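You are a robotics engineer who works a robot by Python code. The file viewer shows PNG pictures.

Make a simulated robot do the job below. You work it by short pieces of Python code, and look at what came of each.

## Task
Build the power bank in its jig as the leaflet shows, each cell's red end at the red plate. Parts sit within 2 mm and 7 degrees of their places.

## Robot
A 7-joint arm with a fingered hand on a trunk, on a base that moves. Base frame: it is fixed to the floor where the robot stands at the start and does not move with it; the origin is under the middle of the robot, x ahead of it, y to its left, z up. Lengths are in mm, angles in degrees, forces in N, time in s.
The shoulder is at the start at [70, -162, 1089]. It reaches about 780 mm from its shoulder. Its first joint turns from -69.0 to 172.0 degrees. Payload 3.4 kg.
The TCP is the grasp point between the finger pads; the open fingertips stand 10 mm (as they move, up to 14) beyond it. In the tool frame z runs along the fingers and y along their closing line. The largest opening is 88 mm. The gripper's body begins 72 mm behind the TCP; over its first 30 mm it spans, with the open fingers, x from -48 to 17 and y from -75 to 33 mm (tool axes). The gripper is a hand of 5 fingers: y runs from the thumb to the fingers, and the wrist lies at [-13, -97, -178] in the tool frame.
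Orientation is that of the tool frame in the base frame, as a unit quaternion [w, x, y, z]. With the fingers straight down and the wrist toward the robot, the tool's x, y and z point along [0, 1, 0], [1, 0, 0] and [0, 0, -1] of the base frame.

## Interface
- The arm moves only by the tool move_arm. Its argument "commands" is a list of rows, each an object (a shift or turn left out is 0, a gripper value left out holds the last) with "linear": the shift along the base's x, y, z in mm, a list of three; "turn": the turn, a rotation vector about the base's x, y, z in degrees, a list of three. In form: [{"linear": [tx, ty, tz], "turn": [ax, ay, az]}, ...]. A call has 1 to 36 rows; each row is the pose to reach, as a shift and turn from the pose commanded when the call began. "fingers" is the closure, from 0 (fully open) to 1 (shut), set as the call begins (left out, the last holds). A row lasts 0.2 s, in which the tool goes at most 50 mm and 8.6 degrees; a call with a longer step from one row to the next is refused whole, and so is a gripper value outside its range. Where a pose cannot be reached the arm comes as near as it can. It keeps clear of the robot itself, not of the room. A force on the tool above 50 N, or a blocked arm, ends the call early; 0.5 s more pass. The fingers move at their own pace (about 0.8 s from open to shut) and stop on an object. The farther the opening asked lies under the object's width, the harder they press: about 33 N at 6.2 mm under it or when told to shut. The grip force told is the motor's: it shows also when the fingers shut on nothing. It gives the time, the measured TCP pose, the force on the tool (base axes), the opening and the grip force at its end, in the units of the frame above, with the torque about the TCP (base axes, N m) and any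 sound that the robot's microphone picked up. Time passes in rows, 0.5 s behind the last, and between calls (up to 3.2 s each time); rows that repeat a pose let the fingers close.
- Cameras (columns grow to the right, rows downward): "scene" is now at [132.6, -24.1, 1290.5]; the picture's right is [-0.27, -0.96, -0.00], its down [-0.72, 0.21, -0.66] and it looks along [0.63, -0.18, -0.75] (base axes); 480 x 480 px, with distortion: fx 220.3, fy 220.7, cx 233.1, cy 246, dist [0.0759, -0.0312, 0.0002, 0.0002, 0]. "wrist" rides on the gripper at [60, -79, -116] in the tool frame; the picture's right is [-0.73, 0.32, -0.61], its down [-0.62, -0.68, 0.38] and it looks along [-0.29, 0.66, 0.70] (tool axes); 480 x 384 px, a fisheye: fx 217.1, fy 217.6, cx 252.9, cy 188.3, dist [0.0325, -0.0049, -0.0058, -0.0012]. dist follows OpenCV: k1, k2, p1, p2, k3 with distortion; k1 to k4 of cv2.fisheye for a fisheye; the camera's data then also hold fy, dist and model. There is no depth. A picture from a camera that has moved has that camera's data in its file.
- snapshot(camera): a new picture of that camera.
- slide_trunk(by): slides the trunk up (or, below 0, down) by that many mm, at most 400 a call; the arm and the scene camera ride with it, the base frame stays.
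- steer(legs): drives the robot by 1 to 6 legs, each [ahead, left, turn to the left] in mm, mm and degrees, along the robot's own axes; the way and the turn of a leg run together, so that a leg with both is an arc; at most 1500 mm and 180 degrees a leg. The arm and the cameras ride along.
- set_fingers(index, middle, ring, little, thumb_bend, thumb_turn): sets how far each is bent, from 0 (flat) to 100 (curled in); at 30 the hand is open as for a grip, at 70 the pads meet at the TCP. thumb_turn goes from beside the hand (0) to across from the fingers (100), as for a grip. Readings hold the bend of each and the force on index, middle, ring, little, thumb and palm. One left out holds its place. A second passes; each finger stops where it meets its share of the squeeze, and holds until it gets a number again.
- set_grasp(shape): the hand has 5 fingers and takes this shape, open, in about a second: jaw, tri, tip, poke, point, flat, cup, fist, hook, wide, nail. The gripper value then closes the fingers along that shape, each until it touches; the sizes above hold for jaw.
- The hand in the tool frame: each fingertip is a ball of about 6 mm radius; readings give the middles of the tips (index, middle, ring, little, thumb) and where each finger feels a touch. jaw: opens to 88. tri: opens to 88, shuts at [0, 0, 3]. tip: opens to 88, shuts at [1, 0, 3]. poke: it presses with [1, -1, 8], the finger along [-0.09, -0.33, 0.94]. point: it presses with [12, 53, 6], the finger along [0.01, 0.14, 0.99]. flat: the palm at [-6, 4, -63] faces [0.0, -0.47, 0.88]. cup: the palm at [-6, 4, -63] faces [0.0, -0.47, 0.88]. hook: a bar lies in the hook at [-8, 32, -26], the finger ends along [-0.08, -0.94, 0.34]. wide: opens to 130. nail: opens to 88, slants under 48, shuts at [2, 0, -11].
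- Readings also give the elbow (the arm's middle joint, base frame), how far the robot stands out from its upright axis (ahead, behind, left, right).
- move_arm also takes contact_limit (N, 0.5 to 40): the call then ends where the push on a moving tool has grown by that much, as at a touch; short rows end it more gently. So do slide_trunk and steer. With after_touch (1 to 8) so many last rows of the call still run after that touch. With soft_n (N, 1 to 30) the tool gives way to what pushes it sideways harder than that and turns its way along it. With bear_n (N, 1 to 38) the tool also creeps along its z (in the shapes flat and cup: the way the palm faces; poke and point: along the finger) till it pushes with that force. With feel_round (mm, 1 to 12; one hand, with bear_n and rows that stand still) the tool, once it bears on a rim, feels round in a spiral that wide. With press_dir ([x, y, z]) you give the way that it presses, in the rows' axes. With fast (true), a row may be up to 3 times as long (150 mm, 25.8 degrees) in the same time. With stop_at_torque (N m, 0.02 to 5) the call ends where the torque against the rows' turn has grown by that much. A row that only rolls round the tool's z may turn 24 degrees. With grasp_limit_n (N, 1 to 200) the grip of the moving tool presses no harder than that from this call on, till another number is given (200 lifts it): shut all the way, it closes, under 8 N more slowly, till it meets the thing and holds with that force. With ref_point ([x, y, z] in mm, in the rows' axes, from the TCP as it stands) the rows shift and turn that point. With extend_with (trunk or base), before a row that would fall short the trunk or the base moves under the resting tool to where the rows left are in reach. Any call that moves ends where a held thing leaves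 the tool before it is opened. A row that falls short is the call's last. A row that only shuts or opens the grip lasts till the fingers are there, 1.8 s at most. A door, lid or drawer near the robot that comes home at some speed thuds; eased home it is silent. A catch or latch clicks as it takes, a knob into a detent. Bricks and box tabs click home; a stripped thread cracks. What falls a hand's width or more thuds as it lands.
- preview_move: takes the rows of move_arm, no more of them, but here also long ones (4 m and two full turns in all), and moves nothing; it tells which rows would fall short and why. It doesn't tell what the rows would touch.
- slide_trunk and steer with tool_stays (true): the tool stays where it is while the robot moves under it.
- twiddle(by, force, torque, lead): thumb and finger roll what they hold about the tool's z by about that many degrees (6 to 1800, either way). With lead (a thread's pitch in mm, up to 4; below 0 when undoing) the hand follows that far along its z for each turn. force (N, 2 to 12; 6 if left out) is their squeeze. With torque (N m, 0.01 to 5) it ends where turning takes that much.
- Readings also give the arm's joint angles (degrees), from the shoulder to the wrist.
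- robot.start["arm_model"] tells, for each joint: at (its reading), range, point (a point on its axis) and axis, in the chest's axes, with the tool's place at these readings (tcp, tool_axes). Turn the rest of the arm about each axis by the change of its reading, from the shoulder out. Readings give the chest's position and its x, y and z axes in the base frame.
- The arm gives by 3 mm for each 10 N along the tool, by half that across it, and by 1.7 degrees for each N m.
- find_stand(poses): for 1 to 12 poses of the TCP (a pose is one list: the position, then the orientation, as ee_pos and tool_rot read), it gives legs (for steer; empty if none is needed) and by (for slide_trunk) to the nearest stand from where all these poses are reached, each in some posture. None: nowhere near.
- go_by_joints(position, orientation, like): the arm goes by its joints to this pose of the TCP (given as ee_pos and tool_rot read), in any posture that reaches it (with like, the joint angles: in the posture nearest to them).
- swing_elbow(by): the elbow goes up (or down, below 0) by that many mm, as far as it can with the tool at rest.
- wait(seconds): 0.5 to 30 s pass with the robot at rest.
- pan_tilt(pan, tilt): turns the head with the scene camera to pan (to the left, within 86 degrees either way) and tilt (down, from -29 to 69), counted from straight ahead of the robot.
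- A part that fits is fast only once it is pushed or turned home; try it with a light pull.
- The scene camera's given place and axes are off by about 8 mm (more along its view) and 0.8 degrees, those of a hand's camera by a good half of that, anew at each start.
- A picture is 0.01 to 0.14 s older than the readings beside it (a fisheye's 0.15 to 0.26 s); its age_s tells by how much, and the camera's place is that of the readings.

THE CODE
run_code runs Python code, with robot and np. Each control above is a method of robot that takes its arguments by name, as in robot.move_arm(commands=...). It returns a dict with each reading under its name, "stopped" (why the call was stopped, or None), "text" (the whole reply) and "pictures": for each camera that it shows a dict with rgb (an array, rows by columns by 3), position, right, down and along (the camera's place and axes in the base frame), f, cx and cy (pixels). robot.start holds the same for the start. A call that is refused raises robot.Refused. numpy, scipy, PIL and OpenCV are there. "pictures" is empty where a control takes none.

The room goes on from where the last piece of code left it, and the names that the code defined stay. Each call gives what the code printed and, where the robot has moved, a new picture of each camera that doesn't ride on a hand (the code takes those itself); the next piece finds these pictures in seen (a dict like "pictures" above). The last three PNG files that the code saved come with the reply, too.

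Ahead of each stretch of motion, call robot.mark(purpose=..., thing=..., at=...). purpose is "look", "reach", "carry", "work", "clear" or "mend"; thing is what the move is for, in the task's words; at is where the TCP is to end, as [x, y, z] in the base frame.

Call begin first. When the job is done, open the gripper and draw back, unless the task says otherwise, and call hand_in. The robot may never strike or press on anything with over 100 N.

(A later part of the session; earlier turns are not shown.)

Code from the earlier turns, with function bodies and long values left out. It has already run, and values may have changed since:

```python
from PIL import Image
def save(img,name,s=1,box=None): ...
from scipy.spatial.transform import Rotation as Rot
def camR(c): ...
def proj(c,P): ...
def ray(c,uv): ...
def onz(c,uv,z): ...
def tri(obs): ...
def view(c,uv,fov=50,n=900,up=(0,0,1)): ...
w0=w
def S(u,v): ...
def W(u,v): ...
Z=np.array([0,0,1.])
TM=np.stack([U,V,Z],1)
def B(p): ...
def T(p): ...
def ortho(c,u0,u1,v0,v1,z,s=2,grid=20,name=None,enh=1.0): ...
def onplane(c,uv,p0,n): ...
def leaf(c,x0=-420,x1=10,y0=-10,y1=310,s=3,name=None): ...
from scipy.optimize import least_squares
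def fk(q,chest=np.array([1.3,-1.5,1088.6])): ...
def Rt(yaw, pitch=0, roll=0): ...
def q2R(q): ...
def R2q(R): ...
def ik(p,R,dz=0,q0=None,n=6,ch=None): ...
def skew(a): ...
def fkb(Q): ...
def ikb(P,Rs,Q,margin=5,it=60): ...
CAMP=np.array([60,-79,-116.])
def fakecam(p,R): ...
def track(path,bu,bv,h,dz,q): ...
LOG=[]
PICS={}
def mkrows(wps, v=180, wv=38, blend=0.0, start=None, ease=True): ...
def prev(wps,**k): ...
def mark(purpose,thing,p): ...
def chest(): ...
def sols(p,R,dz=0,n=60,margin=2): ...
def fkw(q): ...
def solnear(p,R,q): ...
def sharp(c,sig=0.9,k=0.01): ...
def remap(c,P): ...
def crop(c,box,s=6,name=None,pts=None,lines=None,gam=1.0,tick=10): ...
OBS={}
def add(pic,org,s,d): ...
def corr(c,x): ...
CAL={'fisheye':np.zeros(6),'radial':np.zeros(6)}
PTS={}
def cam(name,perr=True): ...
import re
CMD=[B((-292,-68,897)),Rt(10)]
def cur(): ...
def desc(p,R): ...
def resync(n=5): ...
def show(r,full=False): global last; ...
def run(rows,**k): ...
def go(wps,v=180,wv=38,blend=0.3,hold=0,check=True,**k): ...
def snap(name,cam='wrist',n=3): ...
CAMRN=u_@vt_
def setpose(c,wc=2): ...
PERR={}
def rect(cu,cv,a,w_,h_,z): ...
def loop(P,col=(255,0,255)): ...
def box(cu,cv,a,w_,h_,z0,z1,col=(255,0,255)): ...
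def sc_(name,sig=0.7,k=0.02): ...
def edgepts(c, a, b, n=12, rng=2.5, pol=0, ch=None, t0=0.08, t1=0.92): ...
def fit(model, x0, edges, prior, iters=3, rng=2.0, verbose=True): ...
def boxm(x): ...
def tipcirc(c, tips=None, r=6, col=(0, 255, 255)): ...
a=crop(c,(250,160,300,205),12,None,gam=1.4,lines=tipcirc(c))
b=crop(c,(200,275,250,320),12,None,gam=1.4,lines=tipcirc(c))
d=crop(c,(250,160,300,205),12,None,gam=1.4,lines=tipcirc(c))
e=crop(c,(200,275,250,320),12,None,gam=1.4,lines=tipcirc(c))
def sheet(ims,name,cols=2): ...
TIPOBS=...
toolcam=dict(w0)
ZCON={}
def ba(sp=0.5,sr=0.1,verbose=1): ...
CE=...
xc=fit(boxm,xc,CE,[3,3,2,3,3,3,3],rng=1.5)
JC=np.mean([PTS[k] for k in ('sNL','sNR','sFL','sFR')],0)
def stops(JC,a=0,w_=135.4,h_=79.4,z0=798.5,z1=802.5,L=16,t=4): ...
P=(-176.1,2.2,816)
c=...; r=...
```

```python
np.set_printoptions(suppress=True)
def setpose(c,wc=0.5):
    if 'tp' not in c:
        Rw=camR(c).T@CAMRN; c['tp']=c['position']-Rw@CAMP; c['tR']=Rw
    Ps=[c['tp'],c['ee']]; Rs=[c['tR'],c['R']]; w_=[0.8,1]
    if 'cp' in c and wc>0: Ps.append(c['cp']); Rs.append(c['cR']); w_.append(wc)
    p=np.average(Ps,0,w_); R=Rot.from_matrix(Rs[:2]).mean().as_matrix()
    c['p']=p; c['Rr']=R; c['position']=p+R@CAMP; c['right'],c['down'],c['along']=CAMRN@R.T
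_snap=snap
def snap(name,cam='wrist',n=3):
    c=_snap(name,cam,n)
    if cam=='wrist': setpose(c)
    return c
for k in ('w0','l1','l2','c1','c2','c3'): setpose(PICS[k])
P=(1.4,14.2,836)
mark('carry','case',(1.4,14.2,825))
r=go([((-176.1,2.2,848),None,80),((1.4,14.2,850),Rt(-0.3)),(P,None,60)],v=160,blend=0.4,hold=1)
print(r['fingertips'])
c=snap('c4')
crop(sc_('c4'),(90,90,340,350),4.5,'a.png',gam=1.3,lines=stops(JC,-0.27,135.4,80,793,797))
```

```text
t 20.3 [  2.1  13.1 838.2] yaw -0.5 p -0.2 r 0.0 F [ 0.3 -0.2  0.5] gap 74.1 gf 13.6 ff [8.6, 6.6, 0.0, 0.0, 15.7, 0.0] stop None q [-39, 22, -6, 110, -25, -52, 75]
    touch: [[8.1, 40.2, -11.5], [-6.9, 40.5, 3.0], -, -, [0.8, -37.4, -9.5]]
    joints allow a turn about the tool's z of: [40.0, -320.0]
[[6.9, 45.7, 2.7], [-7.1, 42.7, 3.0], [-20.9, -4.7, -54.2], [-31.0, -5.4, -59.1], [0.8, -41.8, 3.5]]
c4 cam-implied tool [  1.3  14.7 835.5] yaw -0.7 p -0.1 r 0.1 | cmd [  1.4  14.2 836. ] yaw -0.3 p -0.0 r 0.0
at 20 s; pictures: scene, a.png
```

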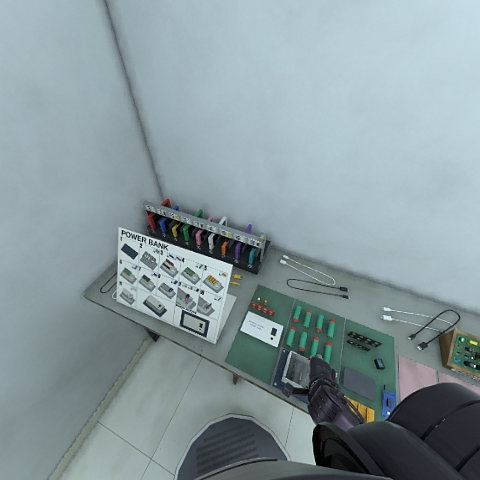

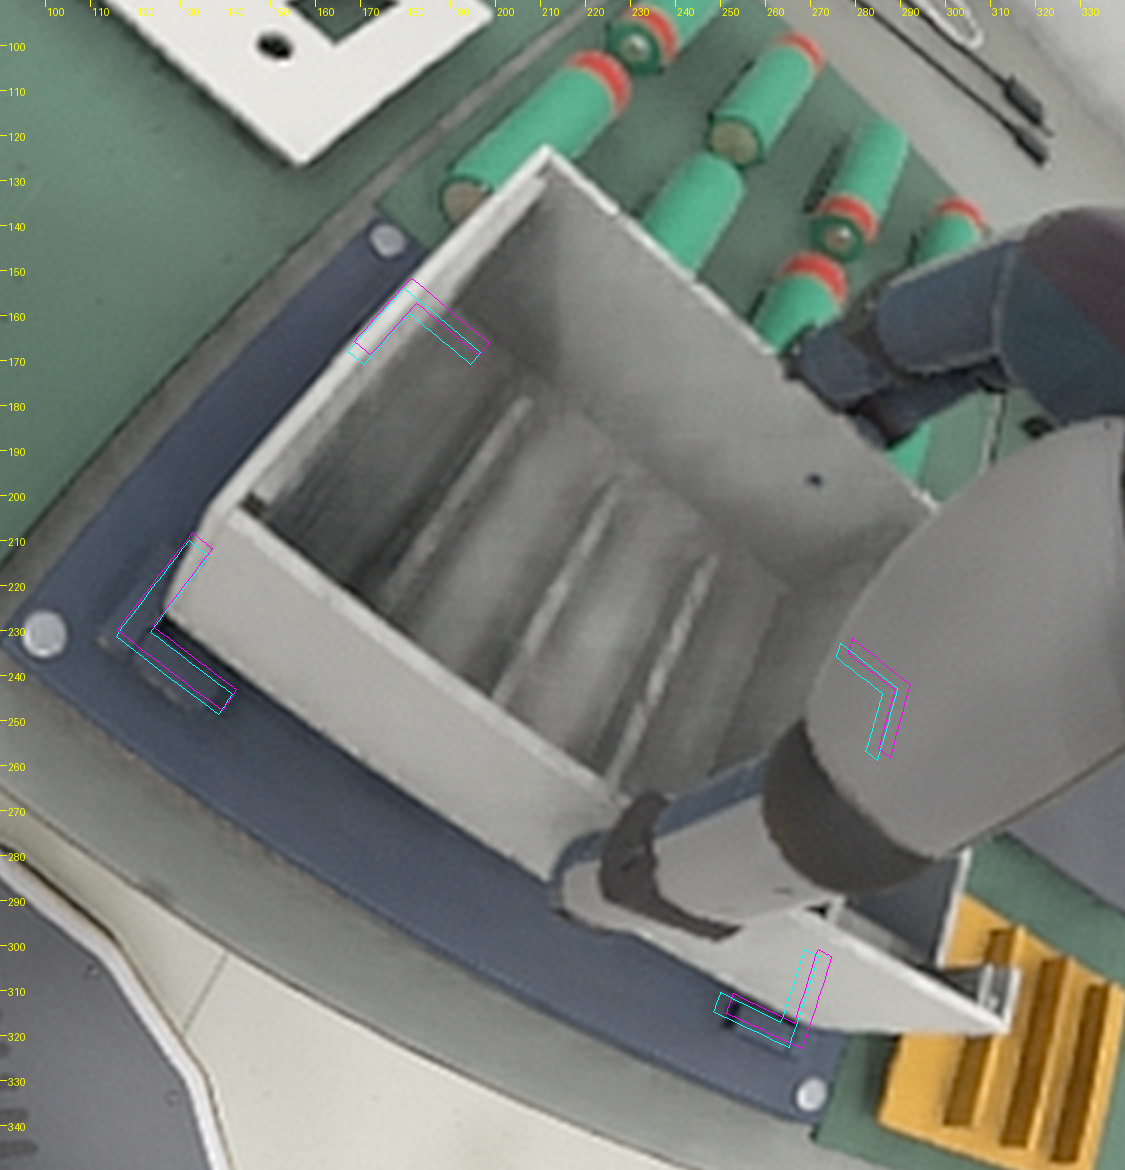

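```python
def blob(c,uv,r=4,ch=None,sgn=1):
    im=c['raw'] if 'raw' in c else c['rgb'].astype(float); g=(im.mean(2) if ch is None else im@np.array(ch,float))*sgn
    uv=np.array(uv,float)
    for i in range(5):
        Y,X=np.mgrid[int(uv[1]-r-1):int(uv[1]+r+3),int(uv[0]-r-1):int(uv[0]+r+3)]; v=g[Y,X]; m=np.clip(r+.5-np.hypot(X-uv[0],Y-uv[1]),0,1)
        lo=np.percentile(v[m>0],15); hi=v[m>0].max(); w_=np.clip((v-lo)/(hi-lo)-0.25,0,0.4)*m
        uv=np.array([(X*w_).sum(),(Y*w_).sum()])/w_.sum()
    return uv
add('c4',(90,90),4.5,dict(sNL=(44,633),sFL=(387,239),sNR=(811,1094),lH=(274,45),lNR=(302,166),pNL=(878,1118),m3NL=(808,1140)))
for k,r_ in (('sNL',7),('sFL',5.5),('sNR',5)):
    n=blob(PICS['c4'],OBS[('c4',k)],r_); print(k,OBS[('c4',k)].round(2),n.round(2)); OBS[('c4',k)]=n
for p,ks,r_ in (('c1',('sNL',),4.5),('s2',('sNL','sNR','sFL','sFR'),2.2),('s0',('sNL','sNR','sFL','sFR'),2.2)):
    for k in ks:
        n=blob(PICS[p],OBS[(p,k)],r_); print(p,k,(n-OBS[(p,k)]).round(2)); OBS[(p,k)]=n
crop(sc_('c2'),(190,20,330,160),6,'b.png',pts=list(PTS.values()))
for k in ('r1','r2','r3','r4','r5','r6','r7','r8'):
    for p in ('c1','c2'):
        uv=proj(cam(p),B(PTS[k]))[0]
        if p=='c2' and k in ('r4',): continue
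        OBS[(p,k)]=blob(PICS[p],uv,5.5,ch=(0,.5,.5))
ba()
JC=np.mean([PTS[k] for k in ('sNL','sNR','sFL','sFR')],0); print(JC)
def box6(x,w_=134.2,h_=78.4,H=44.6):
    R=Rot.from_euler('zyx',x[3:6],degrees=True).as_matrix(); d={}
    if len(x)>6: w_,h_,H=x[6:9]
    for n,(sx,sy) in zip(('NL','NR','FR','FL'),((-1,-1),(1,-1),(1,1),(-1,1))):
        d['b'+n]=x[:3]+R@np.array([sx*w_/2,sy*h_/2,0]); d['t'+n]=x[:3]+R@np.array([sx*w_/2,sy*h_/2,H])
    return d
def wire(M,col=(255,0,255)):
    n=('NL','NR','FR','FL'); return loop([M['b'+k] for k in n],col)+loop([M['t'+k] for k in n],col)+[(M['b'+k],M['t'+k],col) for k in n]
E4=[('c4','tNL','tFL',dict(t1=0.6)),('c4','tNL','tFL',dict(t0=0.75,t1=0.97,n=5)),('c4','bNL','bNR',dict(t1=0.45)),('c4','bNL','bNR',dict(t0=0.7)),('c4','bNL','tNL'),('c4','tFL','tFR',dict(t0=0.03,t1=0.38)),('c4','tFL','tFR',dict(t0=0.65,t1=0.72,n=3)),('c4','tNR','bNR'),('c4','tNR','tFR',dict(t0=0.02,t1=0.12,n=4))]
x4=fit(box6,[1.8,14,802.5,-0.3,0,0,134.2,78.4,44.6],E4,[3,3,1,2,1,1,.3,.5,.5],rng=2)
crop(sc_('c4'),(90,110,340,350),4.5,'a.png',gam=1.5,lines=wire(box6(x4)))
```

```text
sNL [ 99.78 230.67] [ 99.64 231.03]
sFL [176.   143.11] [176.14 143.4 ]
sNR [270.22 333.11] [270.28 333.39]
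c1 sNL [-0.1   0.26]
s2 sNL [0.08 0.07]
s2 sNR [-0.01  0.15]
s2 sFL [0.04 0.02]
s2 sFR [-0.08  0.13]
s0 sNL [0.16 0.26]
s0 sNR [-0.   -0.11]
s0 sFL [0.03 0.08]
s0 sFR [-0.12 -0.21]
wrist [ 0.19  1.89  2.93 -0.26  0.3   0.  ] [0.66 0.63 1.98 0.13 0.15 0.13] tool [-2.17  0.7   2.65]
scene [-1.07  2.67  4.45 -0.35 -0.41 -0.05]
tips [[0.3, 0.6], [-0.3, -1.1], [-0.7, 0.4], [1.7, -1.3]]
{'c1': [0.06, 0.14, -0.38, 0.0, 0.05, -0.03], 'c2': [-0.13, -0.06, 0.06, -0.01, 0.02, 0.02], 'c4': [0.02, 0.03, 0.33, -0.01, -0.0, 0.0], 'l1': [1.17, 0.16, -0.01, 0.05, -0.06, 0.02], 'l2': [-0.13, 0.11, -0.05, 0.0, 0.04, 0.05], 's0': [-0.2, 0.16, -0.17, 0.01, -0.06, 0.01], 's2': [0.13, -0.01, 0.26, -0.04, 0.03, -0.02], 'w0': [0.22, -0.67, -0.04, -0.06, -0.15, -0.1]}
cFR [-105.4   37.2  827.9] {'l1': 0.6, 'l2': 1.1, 's2': 0.2}
lH [-127.7   84.2  795.1] 
m1NL [-244.9  -42.5  783.9] 
r1 [-224.3  165.9  814. ] 
r4 [-157.4  165.1  814.2] 
sFL [-78.5  63.7 794.4] 
sFR [ 81.6  62.6 794.4] 
sNL [-78.8 -36.9 794.4] 
sNR [ 81.3 -37.9 794.4] 
[  1.42127094  12.89419585 794.41296273]
fit [  1.88  13.83 803.72  -1.08   0.16   0.66 134.18  79.12  44.67]
   [('c4', 'tNL', 'tFL', 12, 0.19), ('c4', 'tNL', 'tFL', 5, 0.09), ('c4', 'bNL', 'bNR', 12, 0.01), ('c4', 'bNL', 'bNR', 12, 0.0), ('c4', 'bNL', 'tNL', 12, -0.13), ('c4', 'tFL', 'tFR', 12, 0.06), ('c4', 'tFL', 'tFR', 2, 0.15), ('c4', 'tNR', 'bNR', 12, 0.24), ('c4', 'tNR', 'tFR', 2, 0.43)]
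at 20 s; pictures: b.png, a.png
```

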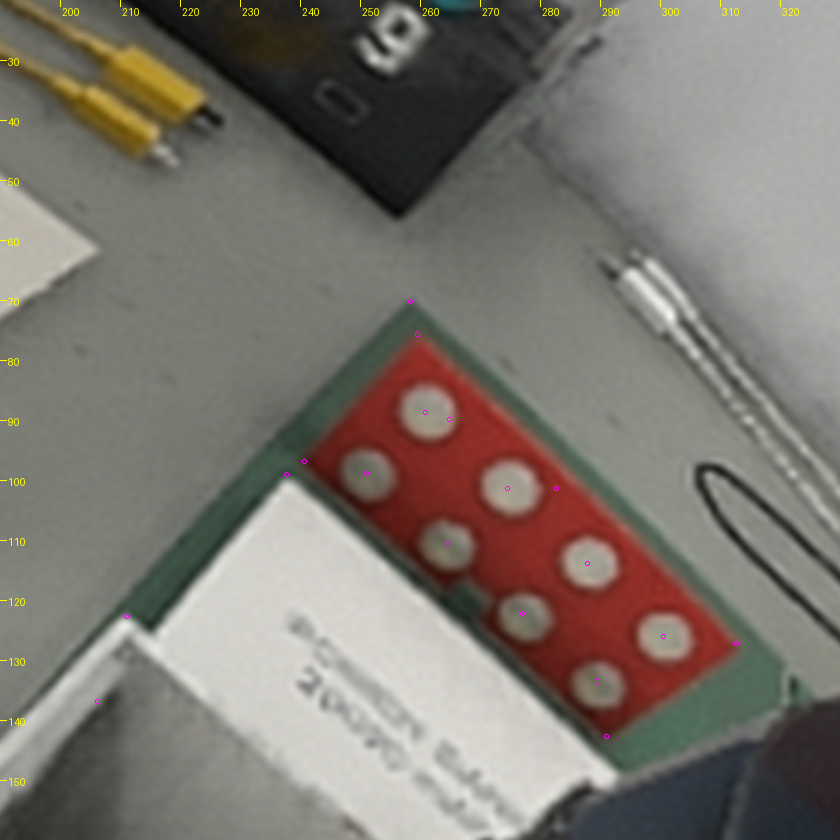

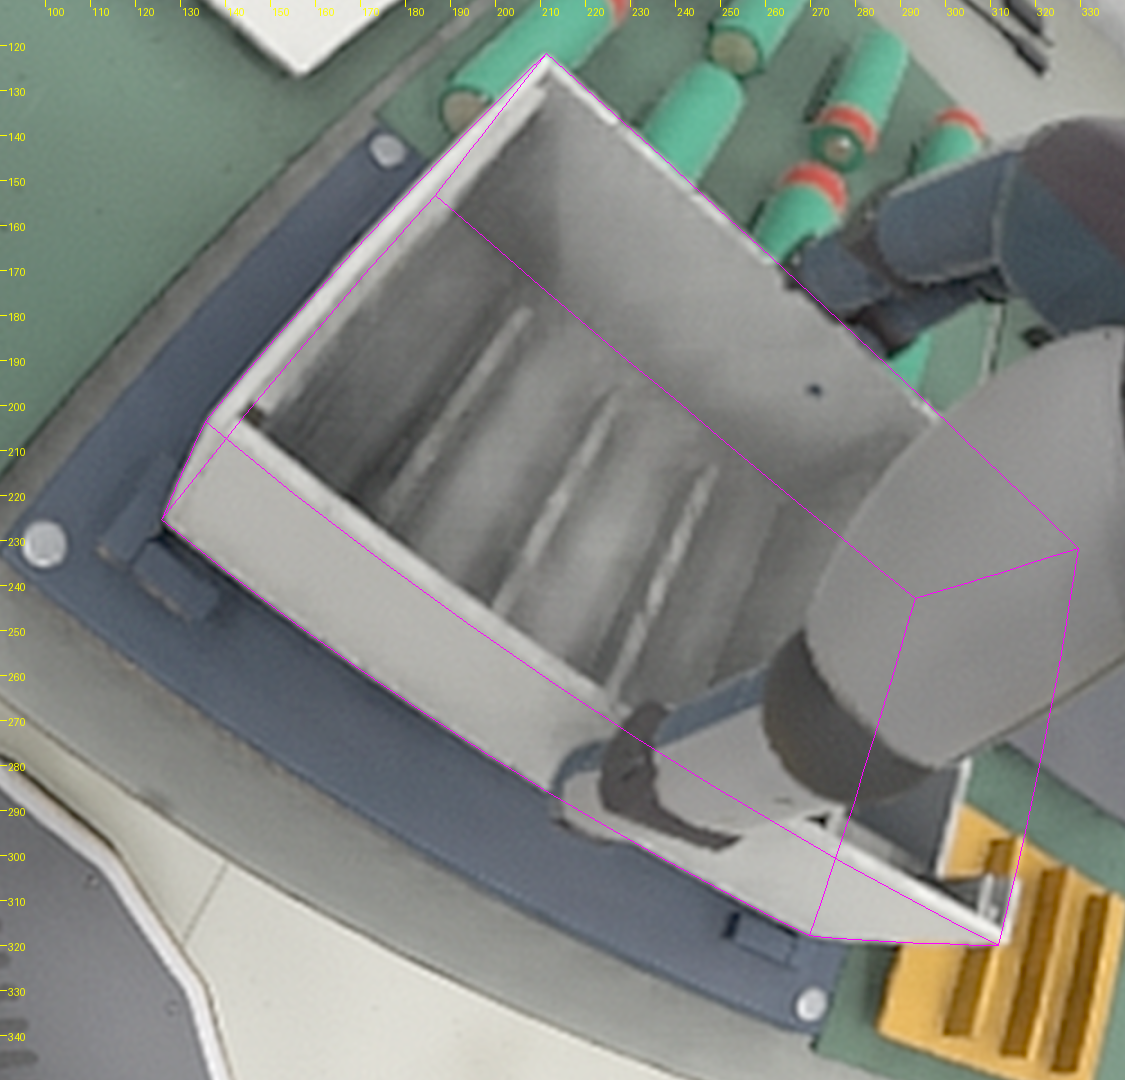

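```python
def box6i(x):
    d=box6(x); R=Rot.from_euler('zyx',x[3:6],degrees=True).as_matrix(); t=x[9]
    d['iNL']=d['tNL']+R@[0,t,0]; d['iNR']=d['tNR']+R@[0,t,0]; d['iFL']=d['tFL']-R@[0,t,0]; d['iFR']=d['tFR']-R@[0,t,0]; return d
E4b=E4+[('c4','iNL','iNR',dict(t0=0.08,t1=0.48,rng=3.5)),('c4','tNL','tNR',dict(t0=0.08,t1=0.48,rng=3,pol=-1)),('c4','iFL','iFR',dict(t0=0.08,t1=0.35))]
x5=fit(box6i,list(x4)+[2],E4b,[3,3,1,2,2,2,.5,1,1,.5],rng=2)
crop(sc_('c4'),(90,110,340,350),4.5,'a.png',gam=1.5,lines=wire(box6(x5)))
ortho(sc_('c4'),-90,-30,-50,10,JC[2]+3,14,10,'b.png',enh=2)
```

```text
fit [  1.78  13.86 804.2   -1.09   0.44  -0.23 134.24  79.78  44.39   1.8 ]
   [('c4', 'tNL', 'tFL', 12, 0.19), ('c4', 'tNL', 'tFL', 5, 0.19), ('c4', 'bNL', 'bNR', 12, -0.08), ('c4', 'bNL', 'bNR', 12, 0.1), ('c4', 'bNL', 'tNL', 12, -0.15), ('c4', 'tFL', 'tFR', 12, -0.71), ('c4', 'tFL', 'tFR', 2, -0.21), ('c4', 'tNR', 'bNR', 12, 0.21), ('c4', 'tNR', 'tFR', 4, 0.86), ('c4', 'iNL', 'iNR', 11, 0.41), ('c4', 'tNL', 'tNR', 11, -0.24), ('c4', 'iFL', 'iFR', 12, 0.96)]
at 20 s; pictures: a.png, b.png
```

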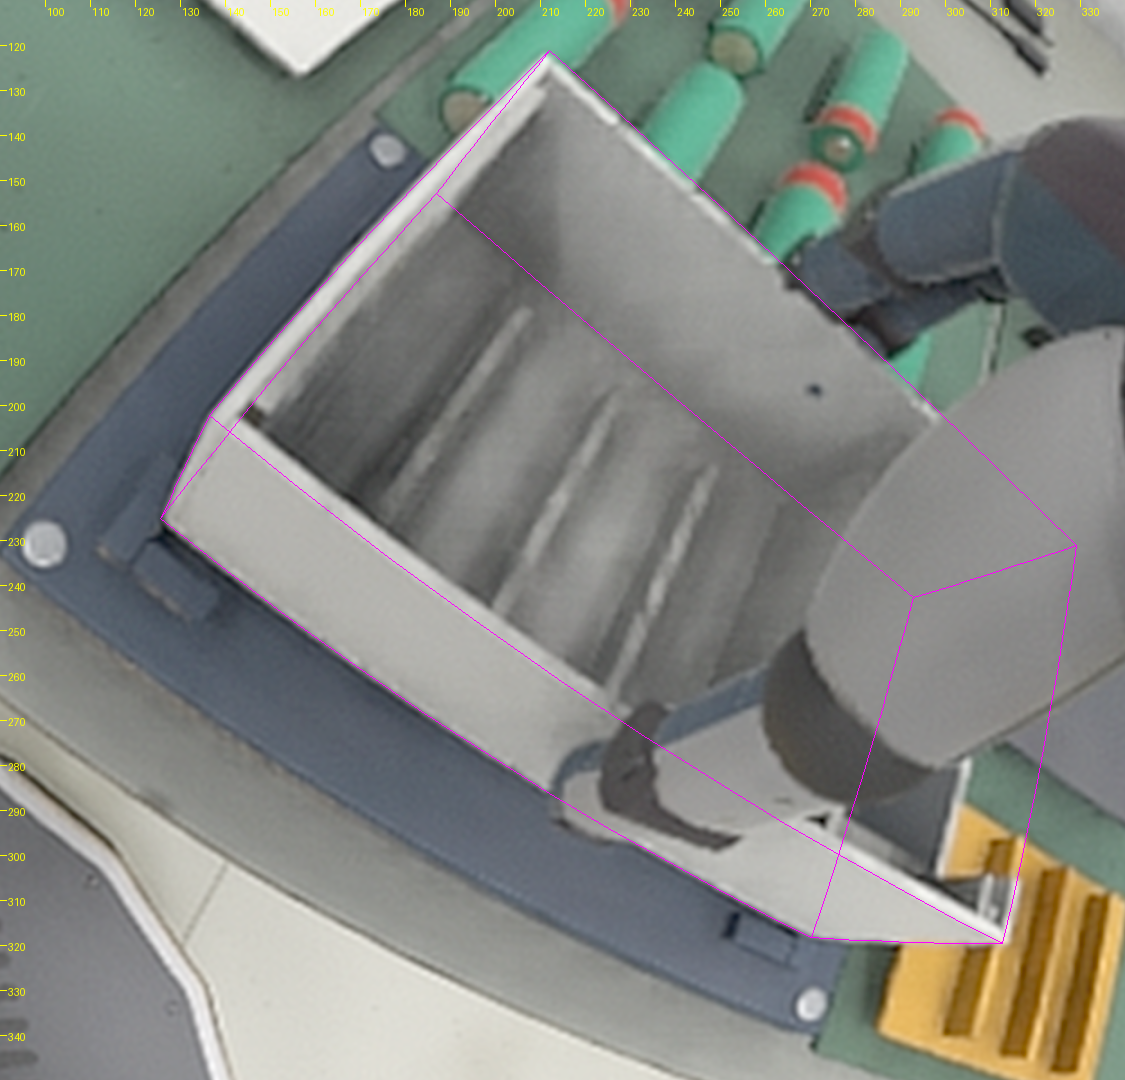

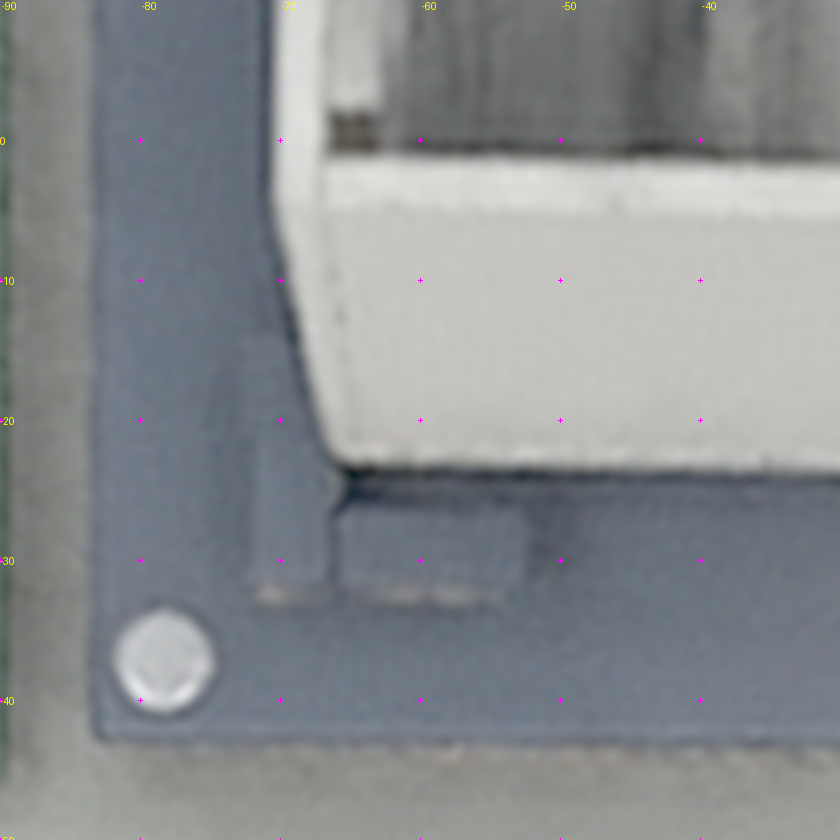

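```python
r=go([((1.0,13.3,833),Rt(0.4)),((1.0,13.3,822),None)],v=10,blend=0,contact_limit=5)
print(r['fingertips'],r['ft_torque'])
c=snap('c5')
for k,r_ in (('sNL',7.5),('sFL',5.5),('sNR',5)):
    OBS[('c5',k)]=blob(c,proj(cam('c5'),B(PTS[k]))[0],r_)
ba(verbose=0); print(PERR['c5'].round(2))
x5=fit(box6,[1.4,13,794,-0.3,0,0,134.2,79.2,44.6],[('c5',)+e[1:] for e in E4],[3,3,3,2,1,1,.3,.3,.3],rng=2)
crop(sc_('c5'),(90,110,340,350),4.5,'a.png',gam=1.5,lines=wire(box6(x5)))
```

```text
t 22.3 [  0.   13.6 827.4] yaw 0.4 p -0.1 r 0.2 F [-0.3 -0.1  0.8] gap 73.8 gf 14.0 ff [8.0, 6.9, 0.1, 0.0, 15.5, 0.0] stop stopped in row 8: the force on the tool changed by as much as was asked; the commanded pose now lies on the row's line, as far along as the tool got q [-38, 22, -6, 108, -26, -50, 75]
    touch: [[8.2, 40.2, -11.6], [-6.8, 39.7, 2.4], -, -, [1.5, -38.0, -8.6]]
    joints allow a turn about the tool's z of: [40.0, -320.0]
    stopped in row 8: the force on the tool changed by as much as was asked; the commanded pose now lies on the row's line, as far along as the tool got
   cmd [  0.2  13.7 827.8] yaw -0.6 p 0.3 r 0.9 (ang 0.99)
[[7.1, 45.4, 3.6], [-7.1, 42.7, 3.0], [-21.1, -4.0, -54.9], [-31.0, -5.4, -59.1], [-0.6, -41.9, 3.5]] [0.03, -0.04, -0.04]
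c5 cam-implied tool [  0.2  12.5 827.4] yaw 0.3 p -0.0 r 0.3 | cmd [  0.2  13.7 827.8] yaw -0.6 p 0.3 r 0.9
[ 0.31 -0.27 -0.   -0.02 -0.04 -0.01]
fit [ -0.15  13.15 795.81   0.17   1.26  -0.29 134.35  79.03  44.53]
   [('c5', 'tNL', 'tFL', 12, -0.08), ('c5', 'tNL', 'tFL', 5, 0.11), ('c5', 'bNL', 'bNR', 12, 0.08), ('c5', 'bNL', 'bNR', 12, -0.0), ('c5', 'bNL', 'tNL', 12, 0.05), ('c5', 'tFL', 'tFR', 11, -0.09), ('c5', 'tFL', 'tFR', 2, 0.16), ('c5', 'tNR', 'bNR', 12, 0.0), ('c5', 'tNR', 'tFR', 4, -0.03)]
at 22 s; pictures: scene, a.png
```

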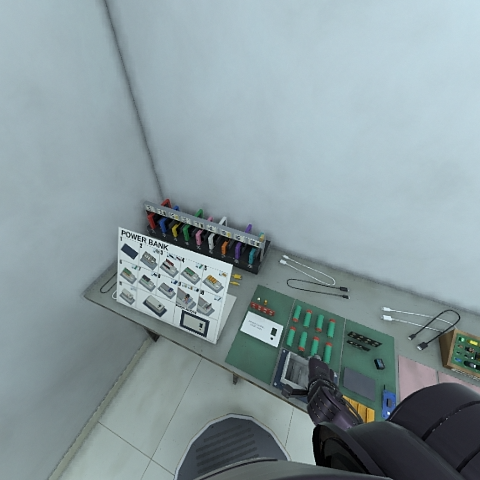

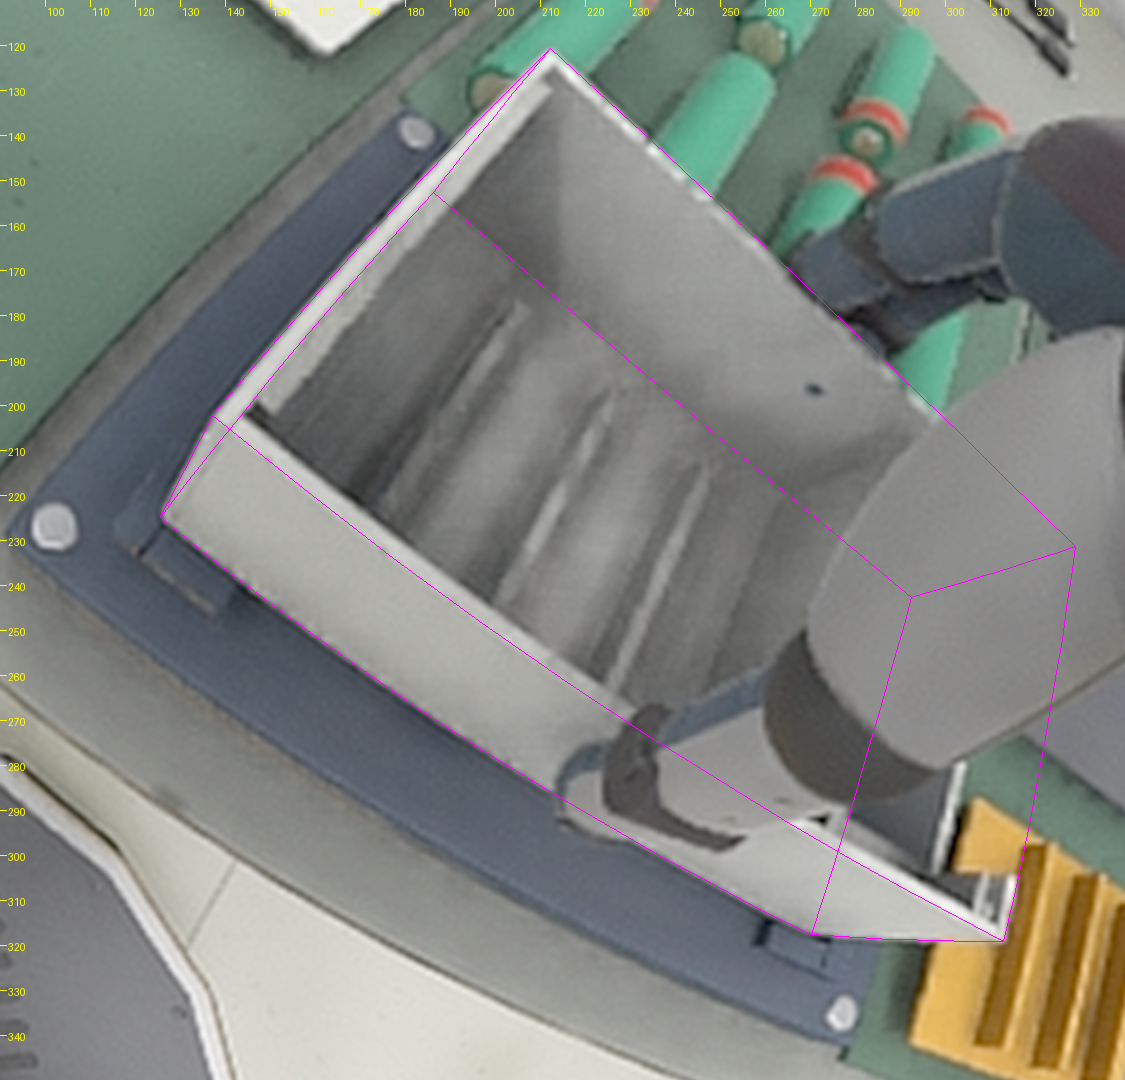

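```python
def cmdpos(R,n=4):
    A=[]
    for i in range(n):
        s=(i+.5)/n-.5
        t=robot.preview_move(commands=[{'linear':[s,s,s]}])['text']
        A.append(np.array(eval(re.search(r'\[\[.*\]\]',t).group(0)))-s)
    A=np.mean(A,0); tp=np.array(last['fingertips']); return A.mean(0)-R@tp.mean(0)
def run(rows,**k):
    assert len(rows)<=36,len(rows)
    p0,R0_=cur(); r=robot.move_arm(commands=rows,**k); show(r)
    L=[np.zeros(3)]+[np.array(x.get('linear',[0,0,0]),float) for x in rows]; Tn=[np.zeros(3)]+[np.radians(x.get('turn',[0,0,0])) for x in rows]
    free=any(x in k for x in ('bear_n','soft_n','feel_round','after_touch'))
    if r['stopped'] is None and not free and 'short' not in r['text']:
        CMD[0]=p0+L[-1]; CMD[1]=Rot.from_rotvec(Tn[-1]).as_matrix()@R0_
    else:
        m=re.search(r'row (\d+)',r['stopped'] or ''); i=int(m.group(1)) if m else len(rows)
        i=min(i,len(rows)); R=Rot.from_rotvec(Tn[i]).as_matrix()@R0_
        if 'soft_n' in k: R=q2R(r['tool_rot'])
        p=cmdpos(R)
        if not free and "row's line" in (r['stopped'] or ''):
            best=None
            for j in range(max(1,i-4),i+1):
                a=p0+L[j-1]; d=L[j]-L[j-1]; n_=d@d; s=np.clip((p-a)@d/n_,0,1) if n_>1e-6 else 1; q=a+s*d
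                if best is None or np.linalg.norm(q-p)<best[0]: best=(np.linalg.norm(q-p),q,Tn[j-1]+s*(Tn[j]-Tn[j-1]))
            if best[0]<2: p=best[1]; R=Rot.from_rotvec(best[2]).as_matrix()@R0_
        CMD[0]=p; CMD[1]=R; print('    cmd',desc(p,R))
    return r
def show(r,full=False):
    global last
    last=r; LOG.append(r['text'])
    print('t',r['time'],desc(np.array(r['ee_pos']),q2R(r['tool_rot'])),'F',(np.array(r['wrist_force'])@TM).round(1),'gap',r['finger_gap'],'gf',r['gripper_force'],'ff',r['finger forces'],'q',np.round(r['joint angles']).astype(int).tolist())
    known=('time','ee_pos','tool_rot','wrist_force','ft_torque','finger_gap','gripper_force','shape','bend','finger forces','fingertips','joint angles','elbow','trunk travel','robot x','stands out','chest','head pan','joints allow')
    for l in r['text'].split('\n'):
        if full or not l.startswith(known): print('   ',l)
CMD[1]=Rt(0.4); print(T(cmdpos(CMD[1]))); CMD[0]=B((1.0,13.3,T(cmdpos(CMD[1]))[2]))
r=go([((2.6,13.2,827.0),Rt(0.2)),((2.6,13.2,822),None)],v=5,blend=0,contact_limit=7)
def reg(name,keys=(('sNL',7.5),('sFL',5.5),('sNR',5))):
    for k,r_ in keys: OBS[(name,k)]=blob(PICS[name],proj(cam(name),B(PTS[k]))[0],r_)
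    ba(verbose=0); print('perr',PERR[name].round(2))
c=snap('c6'); reg('c6')
x5=fit(box6,[1.4,13,794,-0.3,0,0,134.2,79.2,44.6],[('c6',)+e[1:] for e in E4],[3,3,3,2,1,1,.3,.3,.3],rng=2)
crop(sc_('c6'),(90,110,340,350),4.5,'a.png',gam=1.5,lines=wire(box6(x5)))
```

```text
[  0.6690916   13.60854902 827.47      ]
t 24.0 [  1.2  12.9 828. ] yaw 0.4 p -0.1 r 0.2 F [ 0.9 -0.5  2.5] gap 73.8 gf 13.9 ff [8.0, 6.8, 0.0, 0.1, 15.8, 0.0] q [-39, 22, -6, 108, -26, -49, 75]
    touch: [[7.7, 40.4, -11.0], [-7.1, 39.4, 2.7], -, -, [1.2, -38.3, -7.6]]
    stopped in row 6: the force on the tool changed by as much as was asked; the commanded pose now lies on the row's line, as far along as the tool got
    cmd [  2.2  13.2 827. ] yaw 0.3 p -0.0 r 0.0
c6 cam-implied tool [  2.   13.6 827.7] yaw 0.3 p -0.0 r 0.1 | cmd [  2.2  13.2 827. ] yaw 0.3 p -0.0 r 0.0
perr [ 0.01 -0.02  0.43 -0.02 -0.01 -0.01]
fit [  1.17  12.99 795.53   0.15   1.58  -0.41 134.36  78.98  44.53]
   [('c6', 'tNL', 'tFL', 12, 0.0), ('c6', 'tNL', 'tFL', 5, 0.09), ('c6', 'bNL', 'bNR', 12, 0.09), ('c6', 'bNL', 'bNR', 12, -0.02), ('c6', 'bNL', 'tNL', 12, 0.0), ('c6', 'tFL', 'tFR', 12, -0.06), ('c6', 'tFL', 'tFR', 1, -0.31), ('c6', 'tNR', 'bNR', 12, 0.02), ('c6', 'tNR', 'tFR', 4, -0.13)]
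at 24 s; pictures: scene, a.png
```

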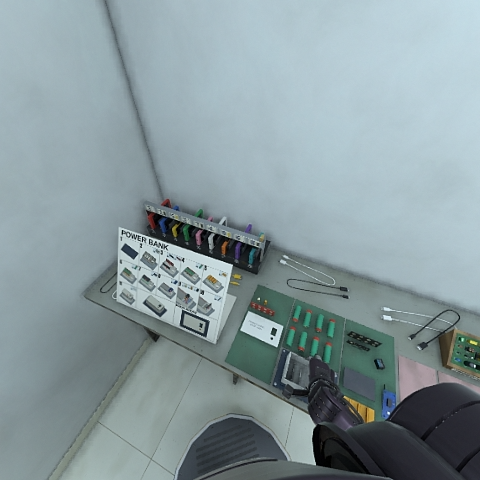

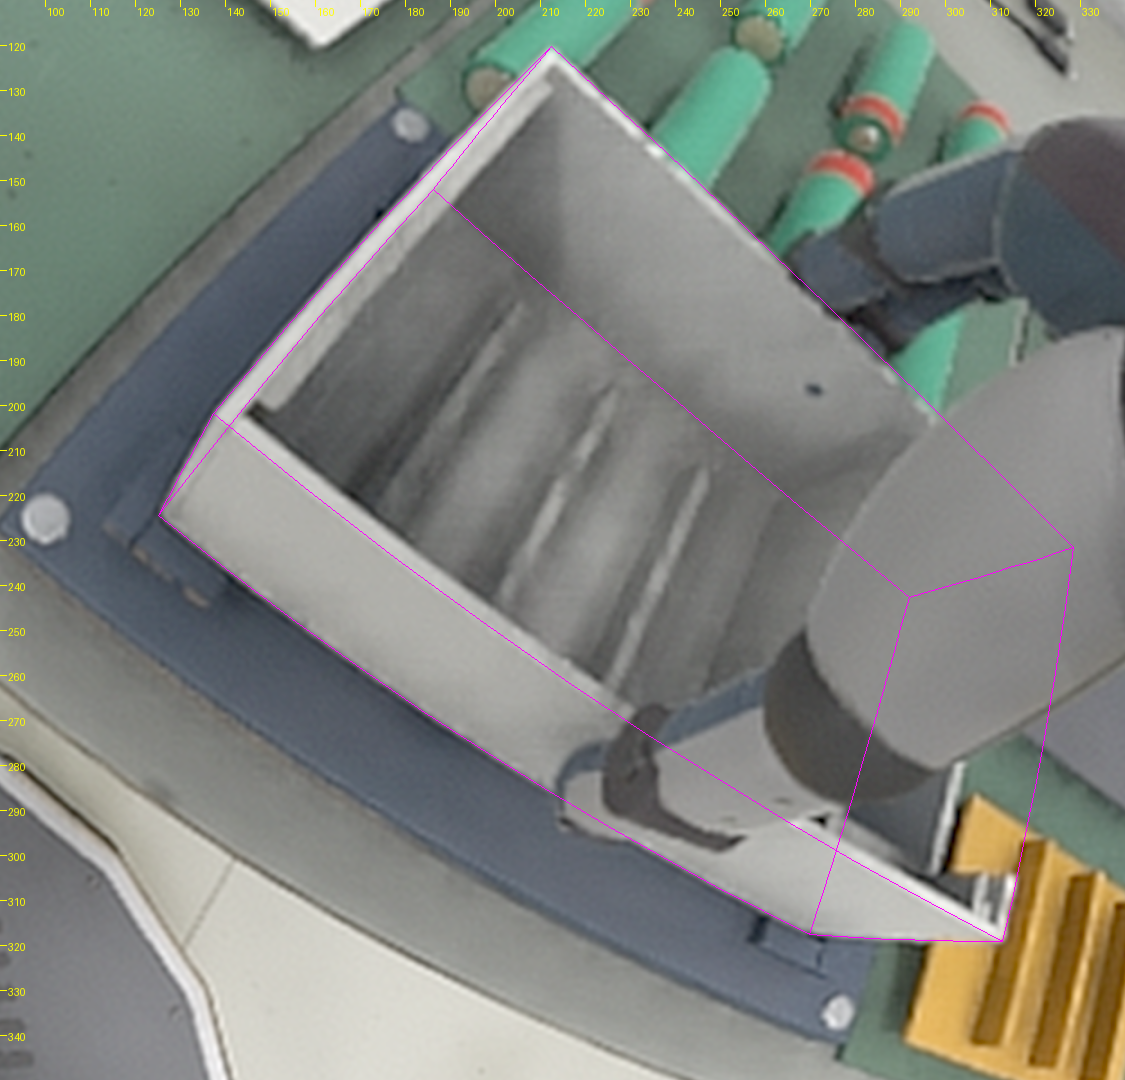

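```python
ims=[]
for k in ('c4','c6'):
    ims.append(ortho(sc_(k),-85,-40,-45,-10,797.4,14,5,None,enh=2))
    ims.append(ortho(sc_(k),45,90,-45,-10,797.4,14,5,None,enh=2))
sheet(ims,'a.png')
print(box6(x5))
```

```text
{'bNL': array([-65.88431118, -26.65724364, 797.66217859]), 'tNL': array([-64.65483785, -26.34157343, 842.17141946]), 'bNR': array([ 68.42704848, -26.3372575 , 793.94984288]), 'tNR': array([ 69.6565218 , -26.0215873 , 838.45908374]), 'bFR': array([ 68.22356225,  52.64108569, 793.39533041]), 'tFR': array([ 69.45303558,  52.95675589, 837.90457128]), 'bFL': array([-66.0877974 ,  52.32109955, 797.10766613]), 'tFL': array([-64.85832408,  52.63676976, 841.61690699])}
at 24 s; pictures: a.png
```

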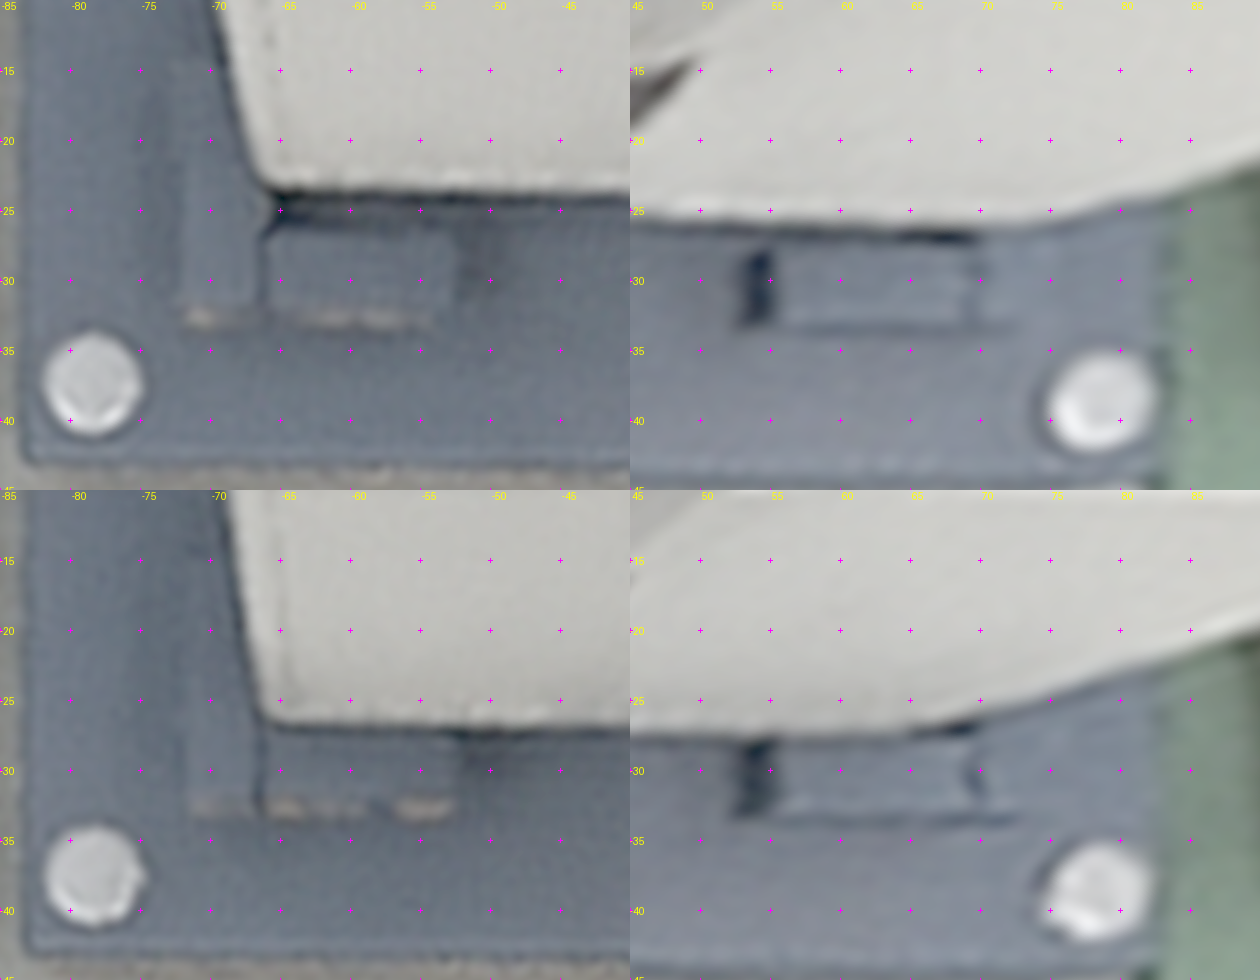

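```python
r=go([((2.5,13.7,827.3),Rt(-0.45)),((2.5,13.7,822),None)],v=5,wv=2,blend=0,contact_limit=8)
c=snap('c7'); reg('c7')
x5=fit(box6,[1.4,13,794,-0.3,0,0,134.2,79.2,44.6],[('c7',)+e[1:] for e in E4],[3,3,3,2,2,2,.3,.3,.3],rng=2.5,iters=5)
sheet([ortho(sc_('c7'),-85,-40,-45,-10,797.4,14,5,None,enh=2),ortho(sc_('c7'),45,90,-45,-10,797.4,14,5,None,enh=2)],'b.png')
crop(sc_('c7'),(90,110,340,350),4.5,'a.png',gam=1.5,lines=wire(box6(x5)))
```

```text
t 25.9 [  1.1  13.2 823.8] yaw -0.5 p -0.1 r 0.2 F [-3.2 -1.1  6.5] gap 74.0 gf 13.8 ff [7.9, 7.2, 0.0, 0.1, 16.5, 0.0] q [-38, 21, -6, 107, -26, -49, 75]
    touch: [[7.8, 39.2, -11.3], [-7.3, 39.9, 3.3], -, -, [0.6, -37.8, -9.3]]
    heard: snap
c7 cam-implied tool [  1.9  13.1 825. ] yaw -0.5 p -0.0 r 0.2 | cmd [  2.5  13.7 822. ] yaw -0.4 p -0.0 r 0.0
perr [ 0.59 -0.31 -0.32  0.   -0.06  0.01]
fit [  2.27  13.01 792.95  -0.42  -0.11  -0.63 134.34  78.99  44.47]
   [('c7', 'tNL', 'tFL', 12, -0.04), ('c7', 'tNL', 'tFL', 5, 0.13), ('c7', 'bNL', 'bNR', 12, 0.01), ('c7', 'bNL', 'bNR', 12, -0.03), ('c7', 'bNL', 'tNL', 12, -0.09), ('c7', 'tFL', 'tFR', 12, -0.09), ('c7', 'tFL', 'tFR', 1, -0.09), ('c7', 'tNR', 'bNR', 11, 0.17), ('c7', 'tNR', 'tFR', 4, -0.03)]
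at 26 s; pictures: scene, b.png, a.png
```

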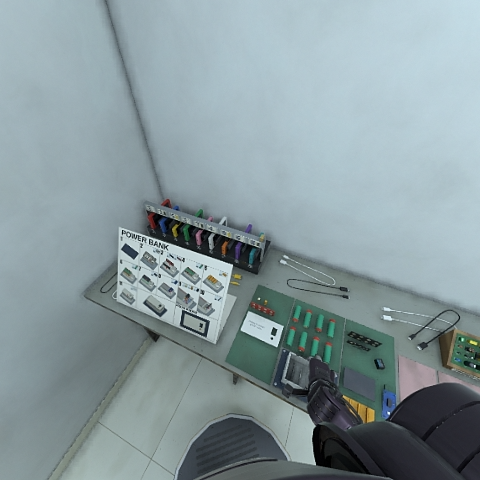

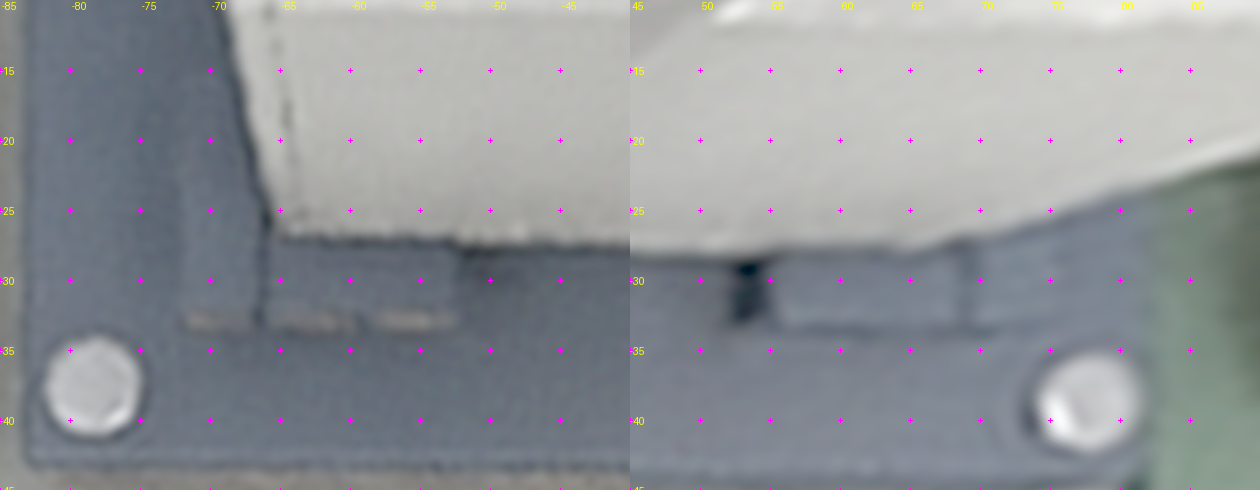

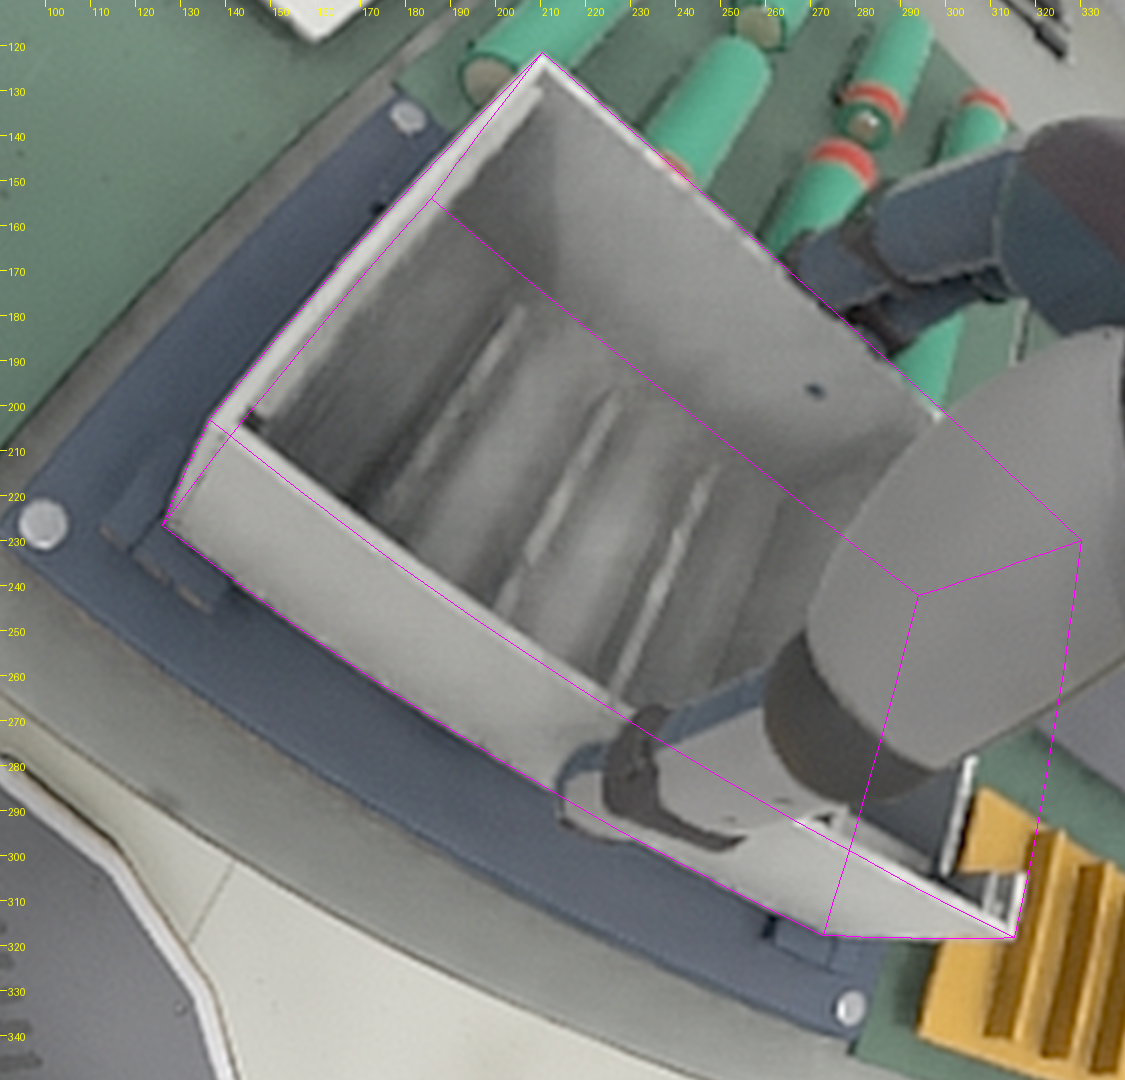

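```python
def leafv(name,x0,x1,y0,y1,s,sig=0.75,k=0.02): return leaf(sharp(PICS[name],sig,k),x0,x1,y0,y1,s)
sheet([leafv('l1',-262,-175,170,255,8),leafv('w0',-240,-153,170,255,8,k=0.04),leafv('l2',-210,-123,150,235,8),leafv('s2',-250,-163,170,255,8,0.4,0.05)],'a.png')
sheet([crop(sharp(PICS['s0'],0.4,0.05),(262,208,304,246),16,gam=1.8),crop(sharp(PICS['w0'],0.7,0.03),(318,258,360,296),16,gam=1.8),crop(sharp(PICS['s2'],0.4,0.05),(342,322,384,360),16,gam=1.8),crop(sharp(PICS['s0'],0.4,0.05),(156,203,198,241),16,gam=1.3)],'b.png')
```

```text
at 26 s; pictures: a.png, b.png
```

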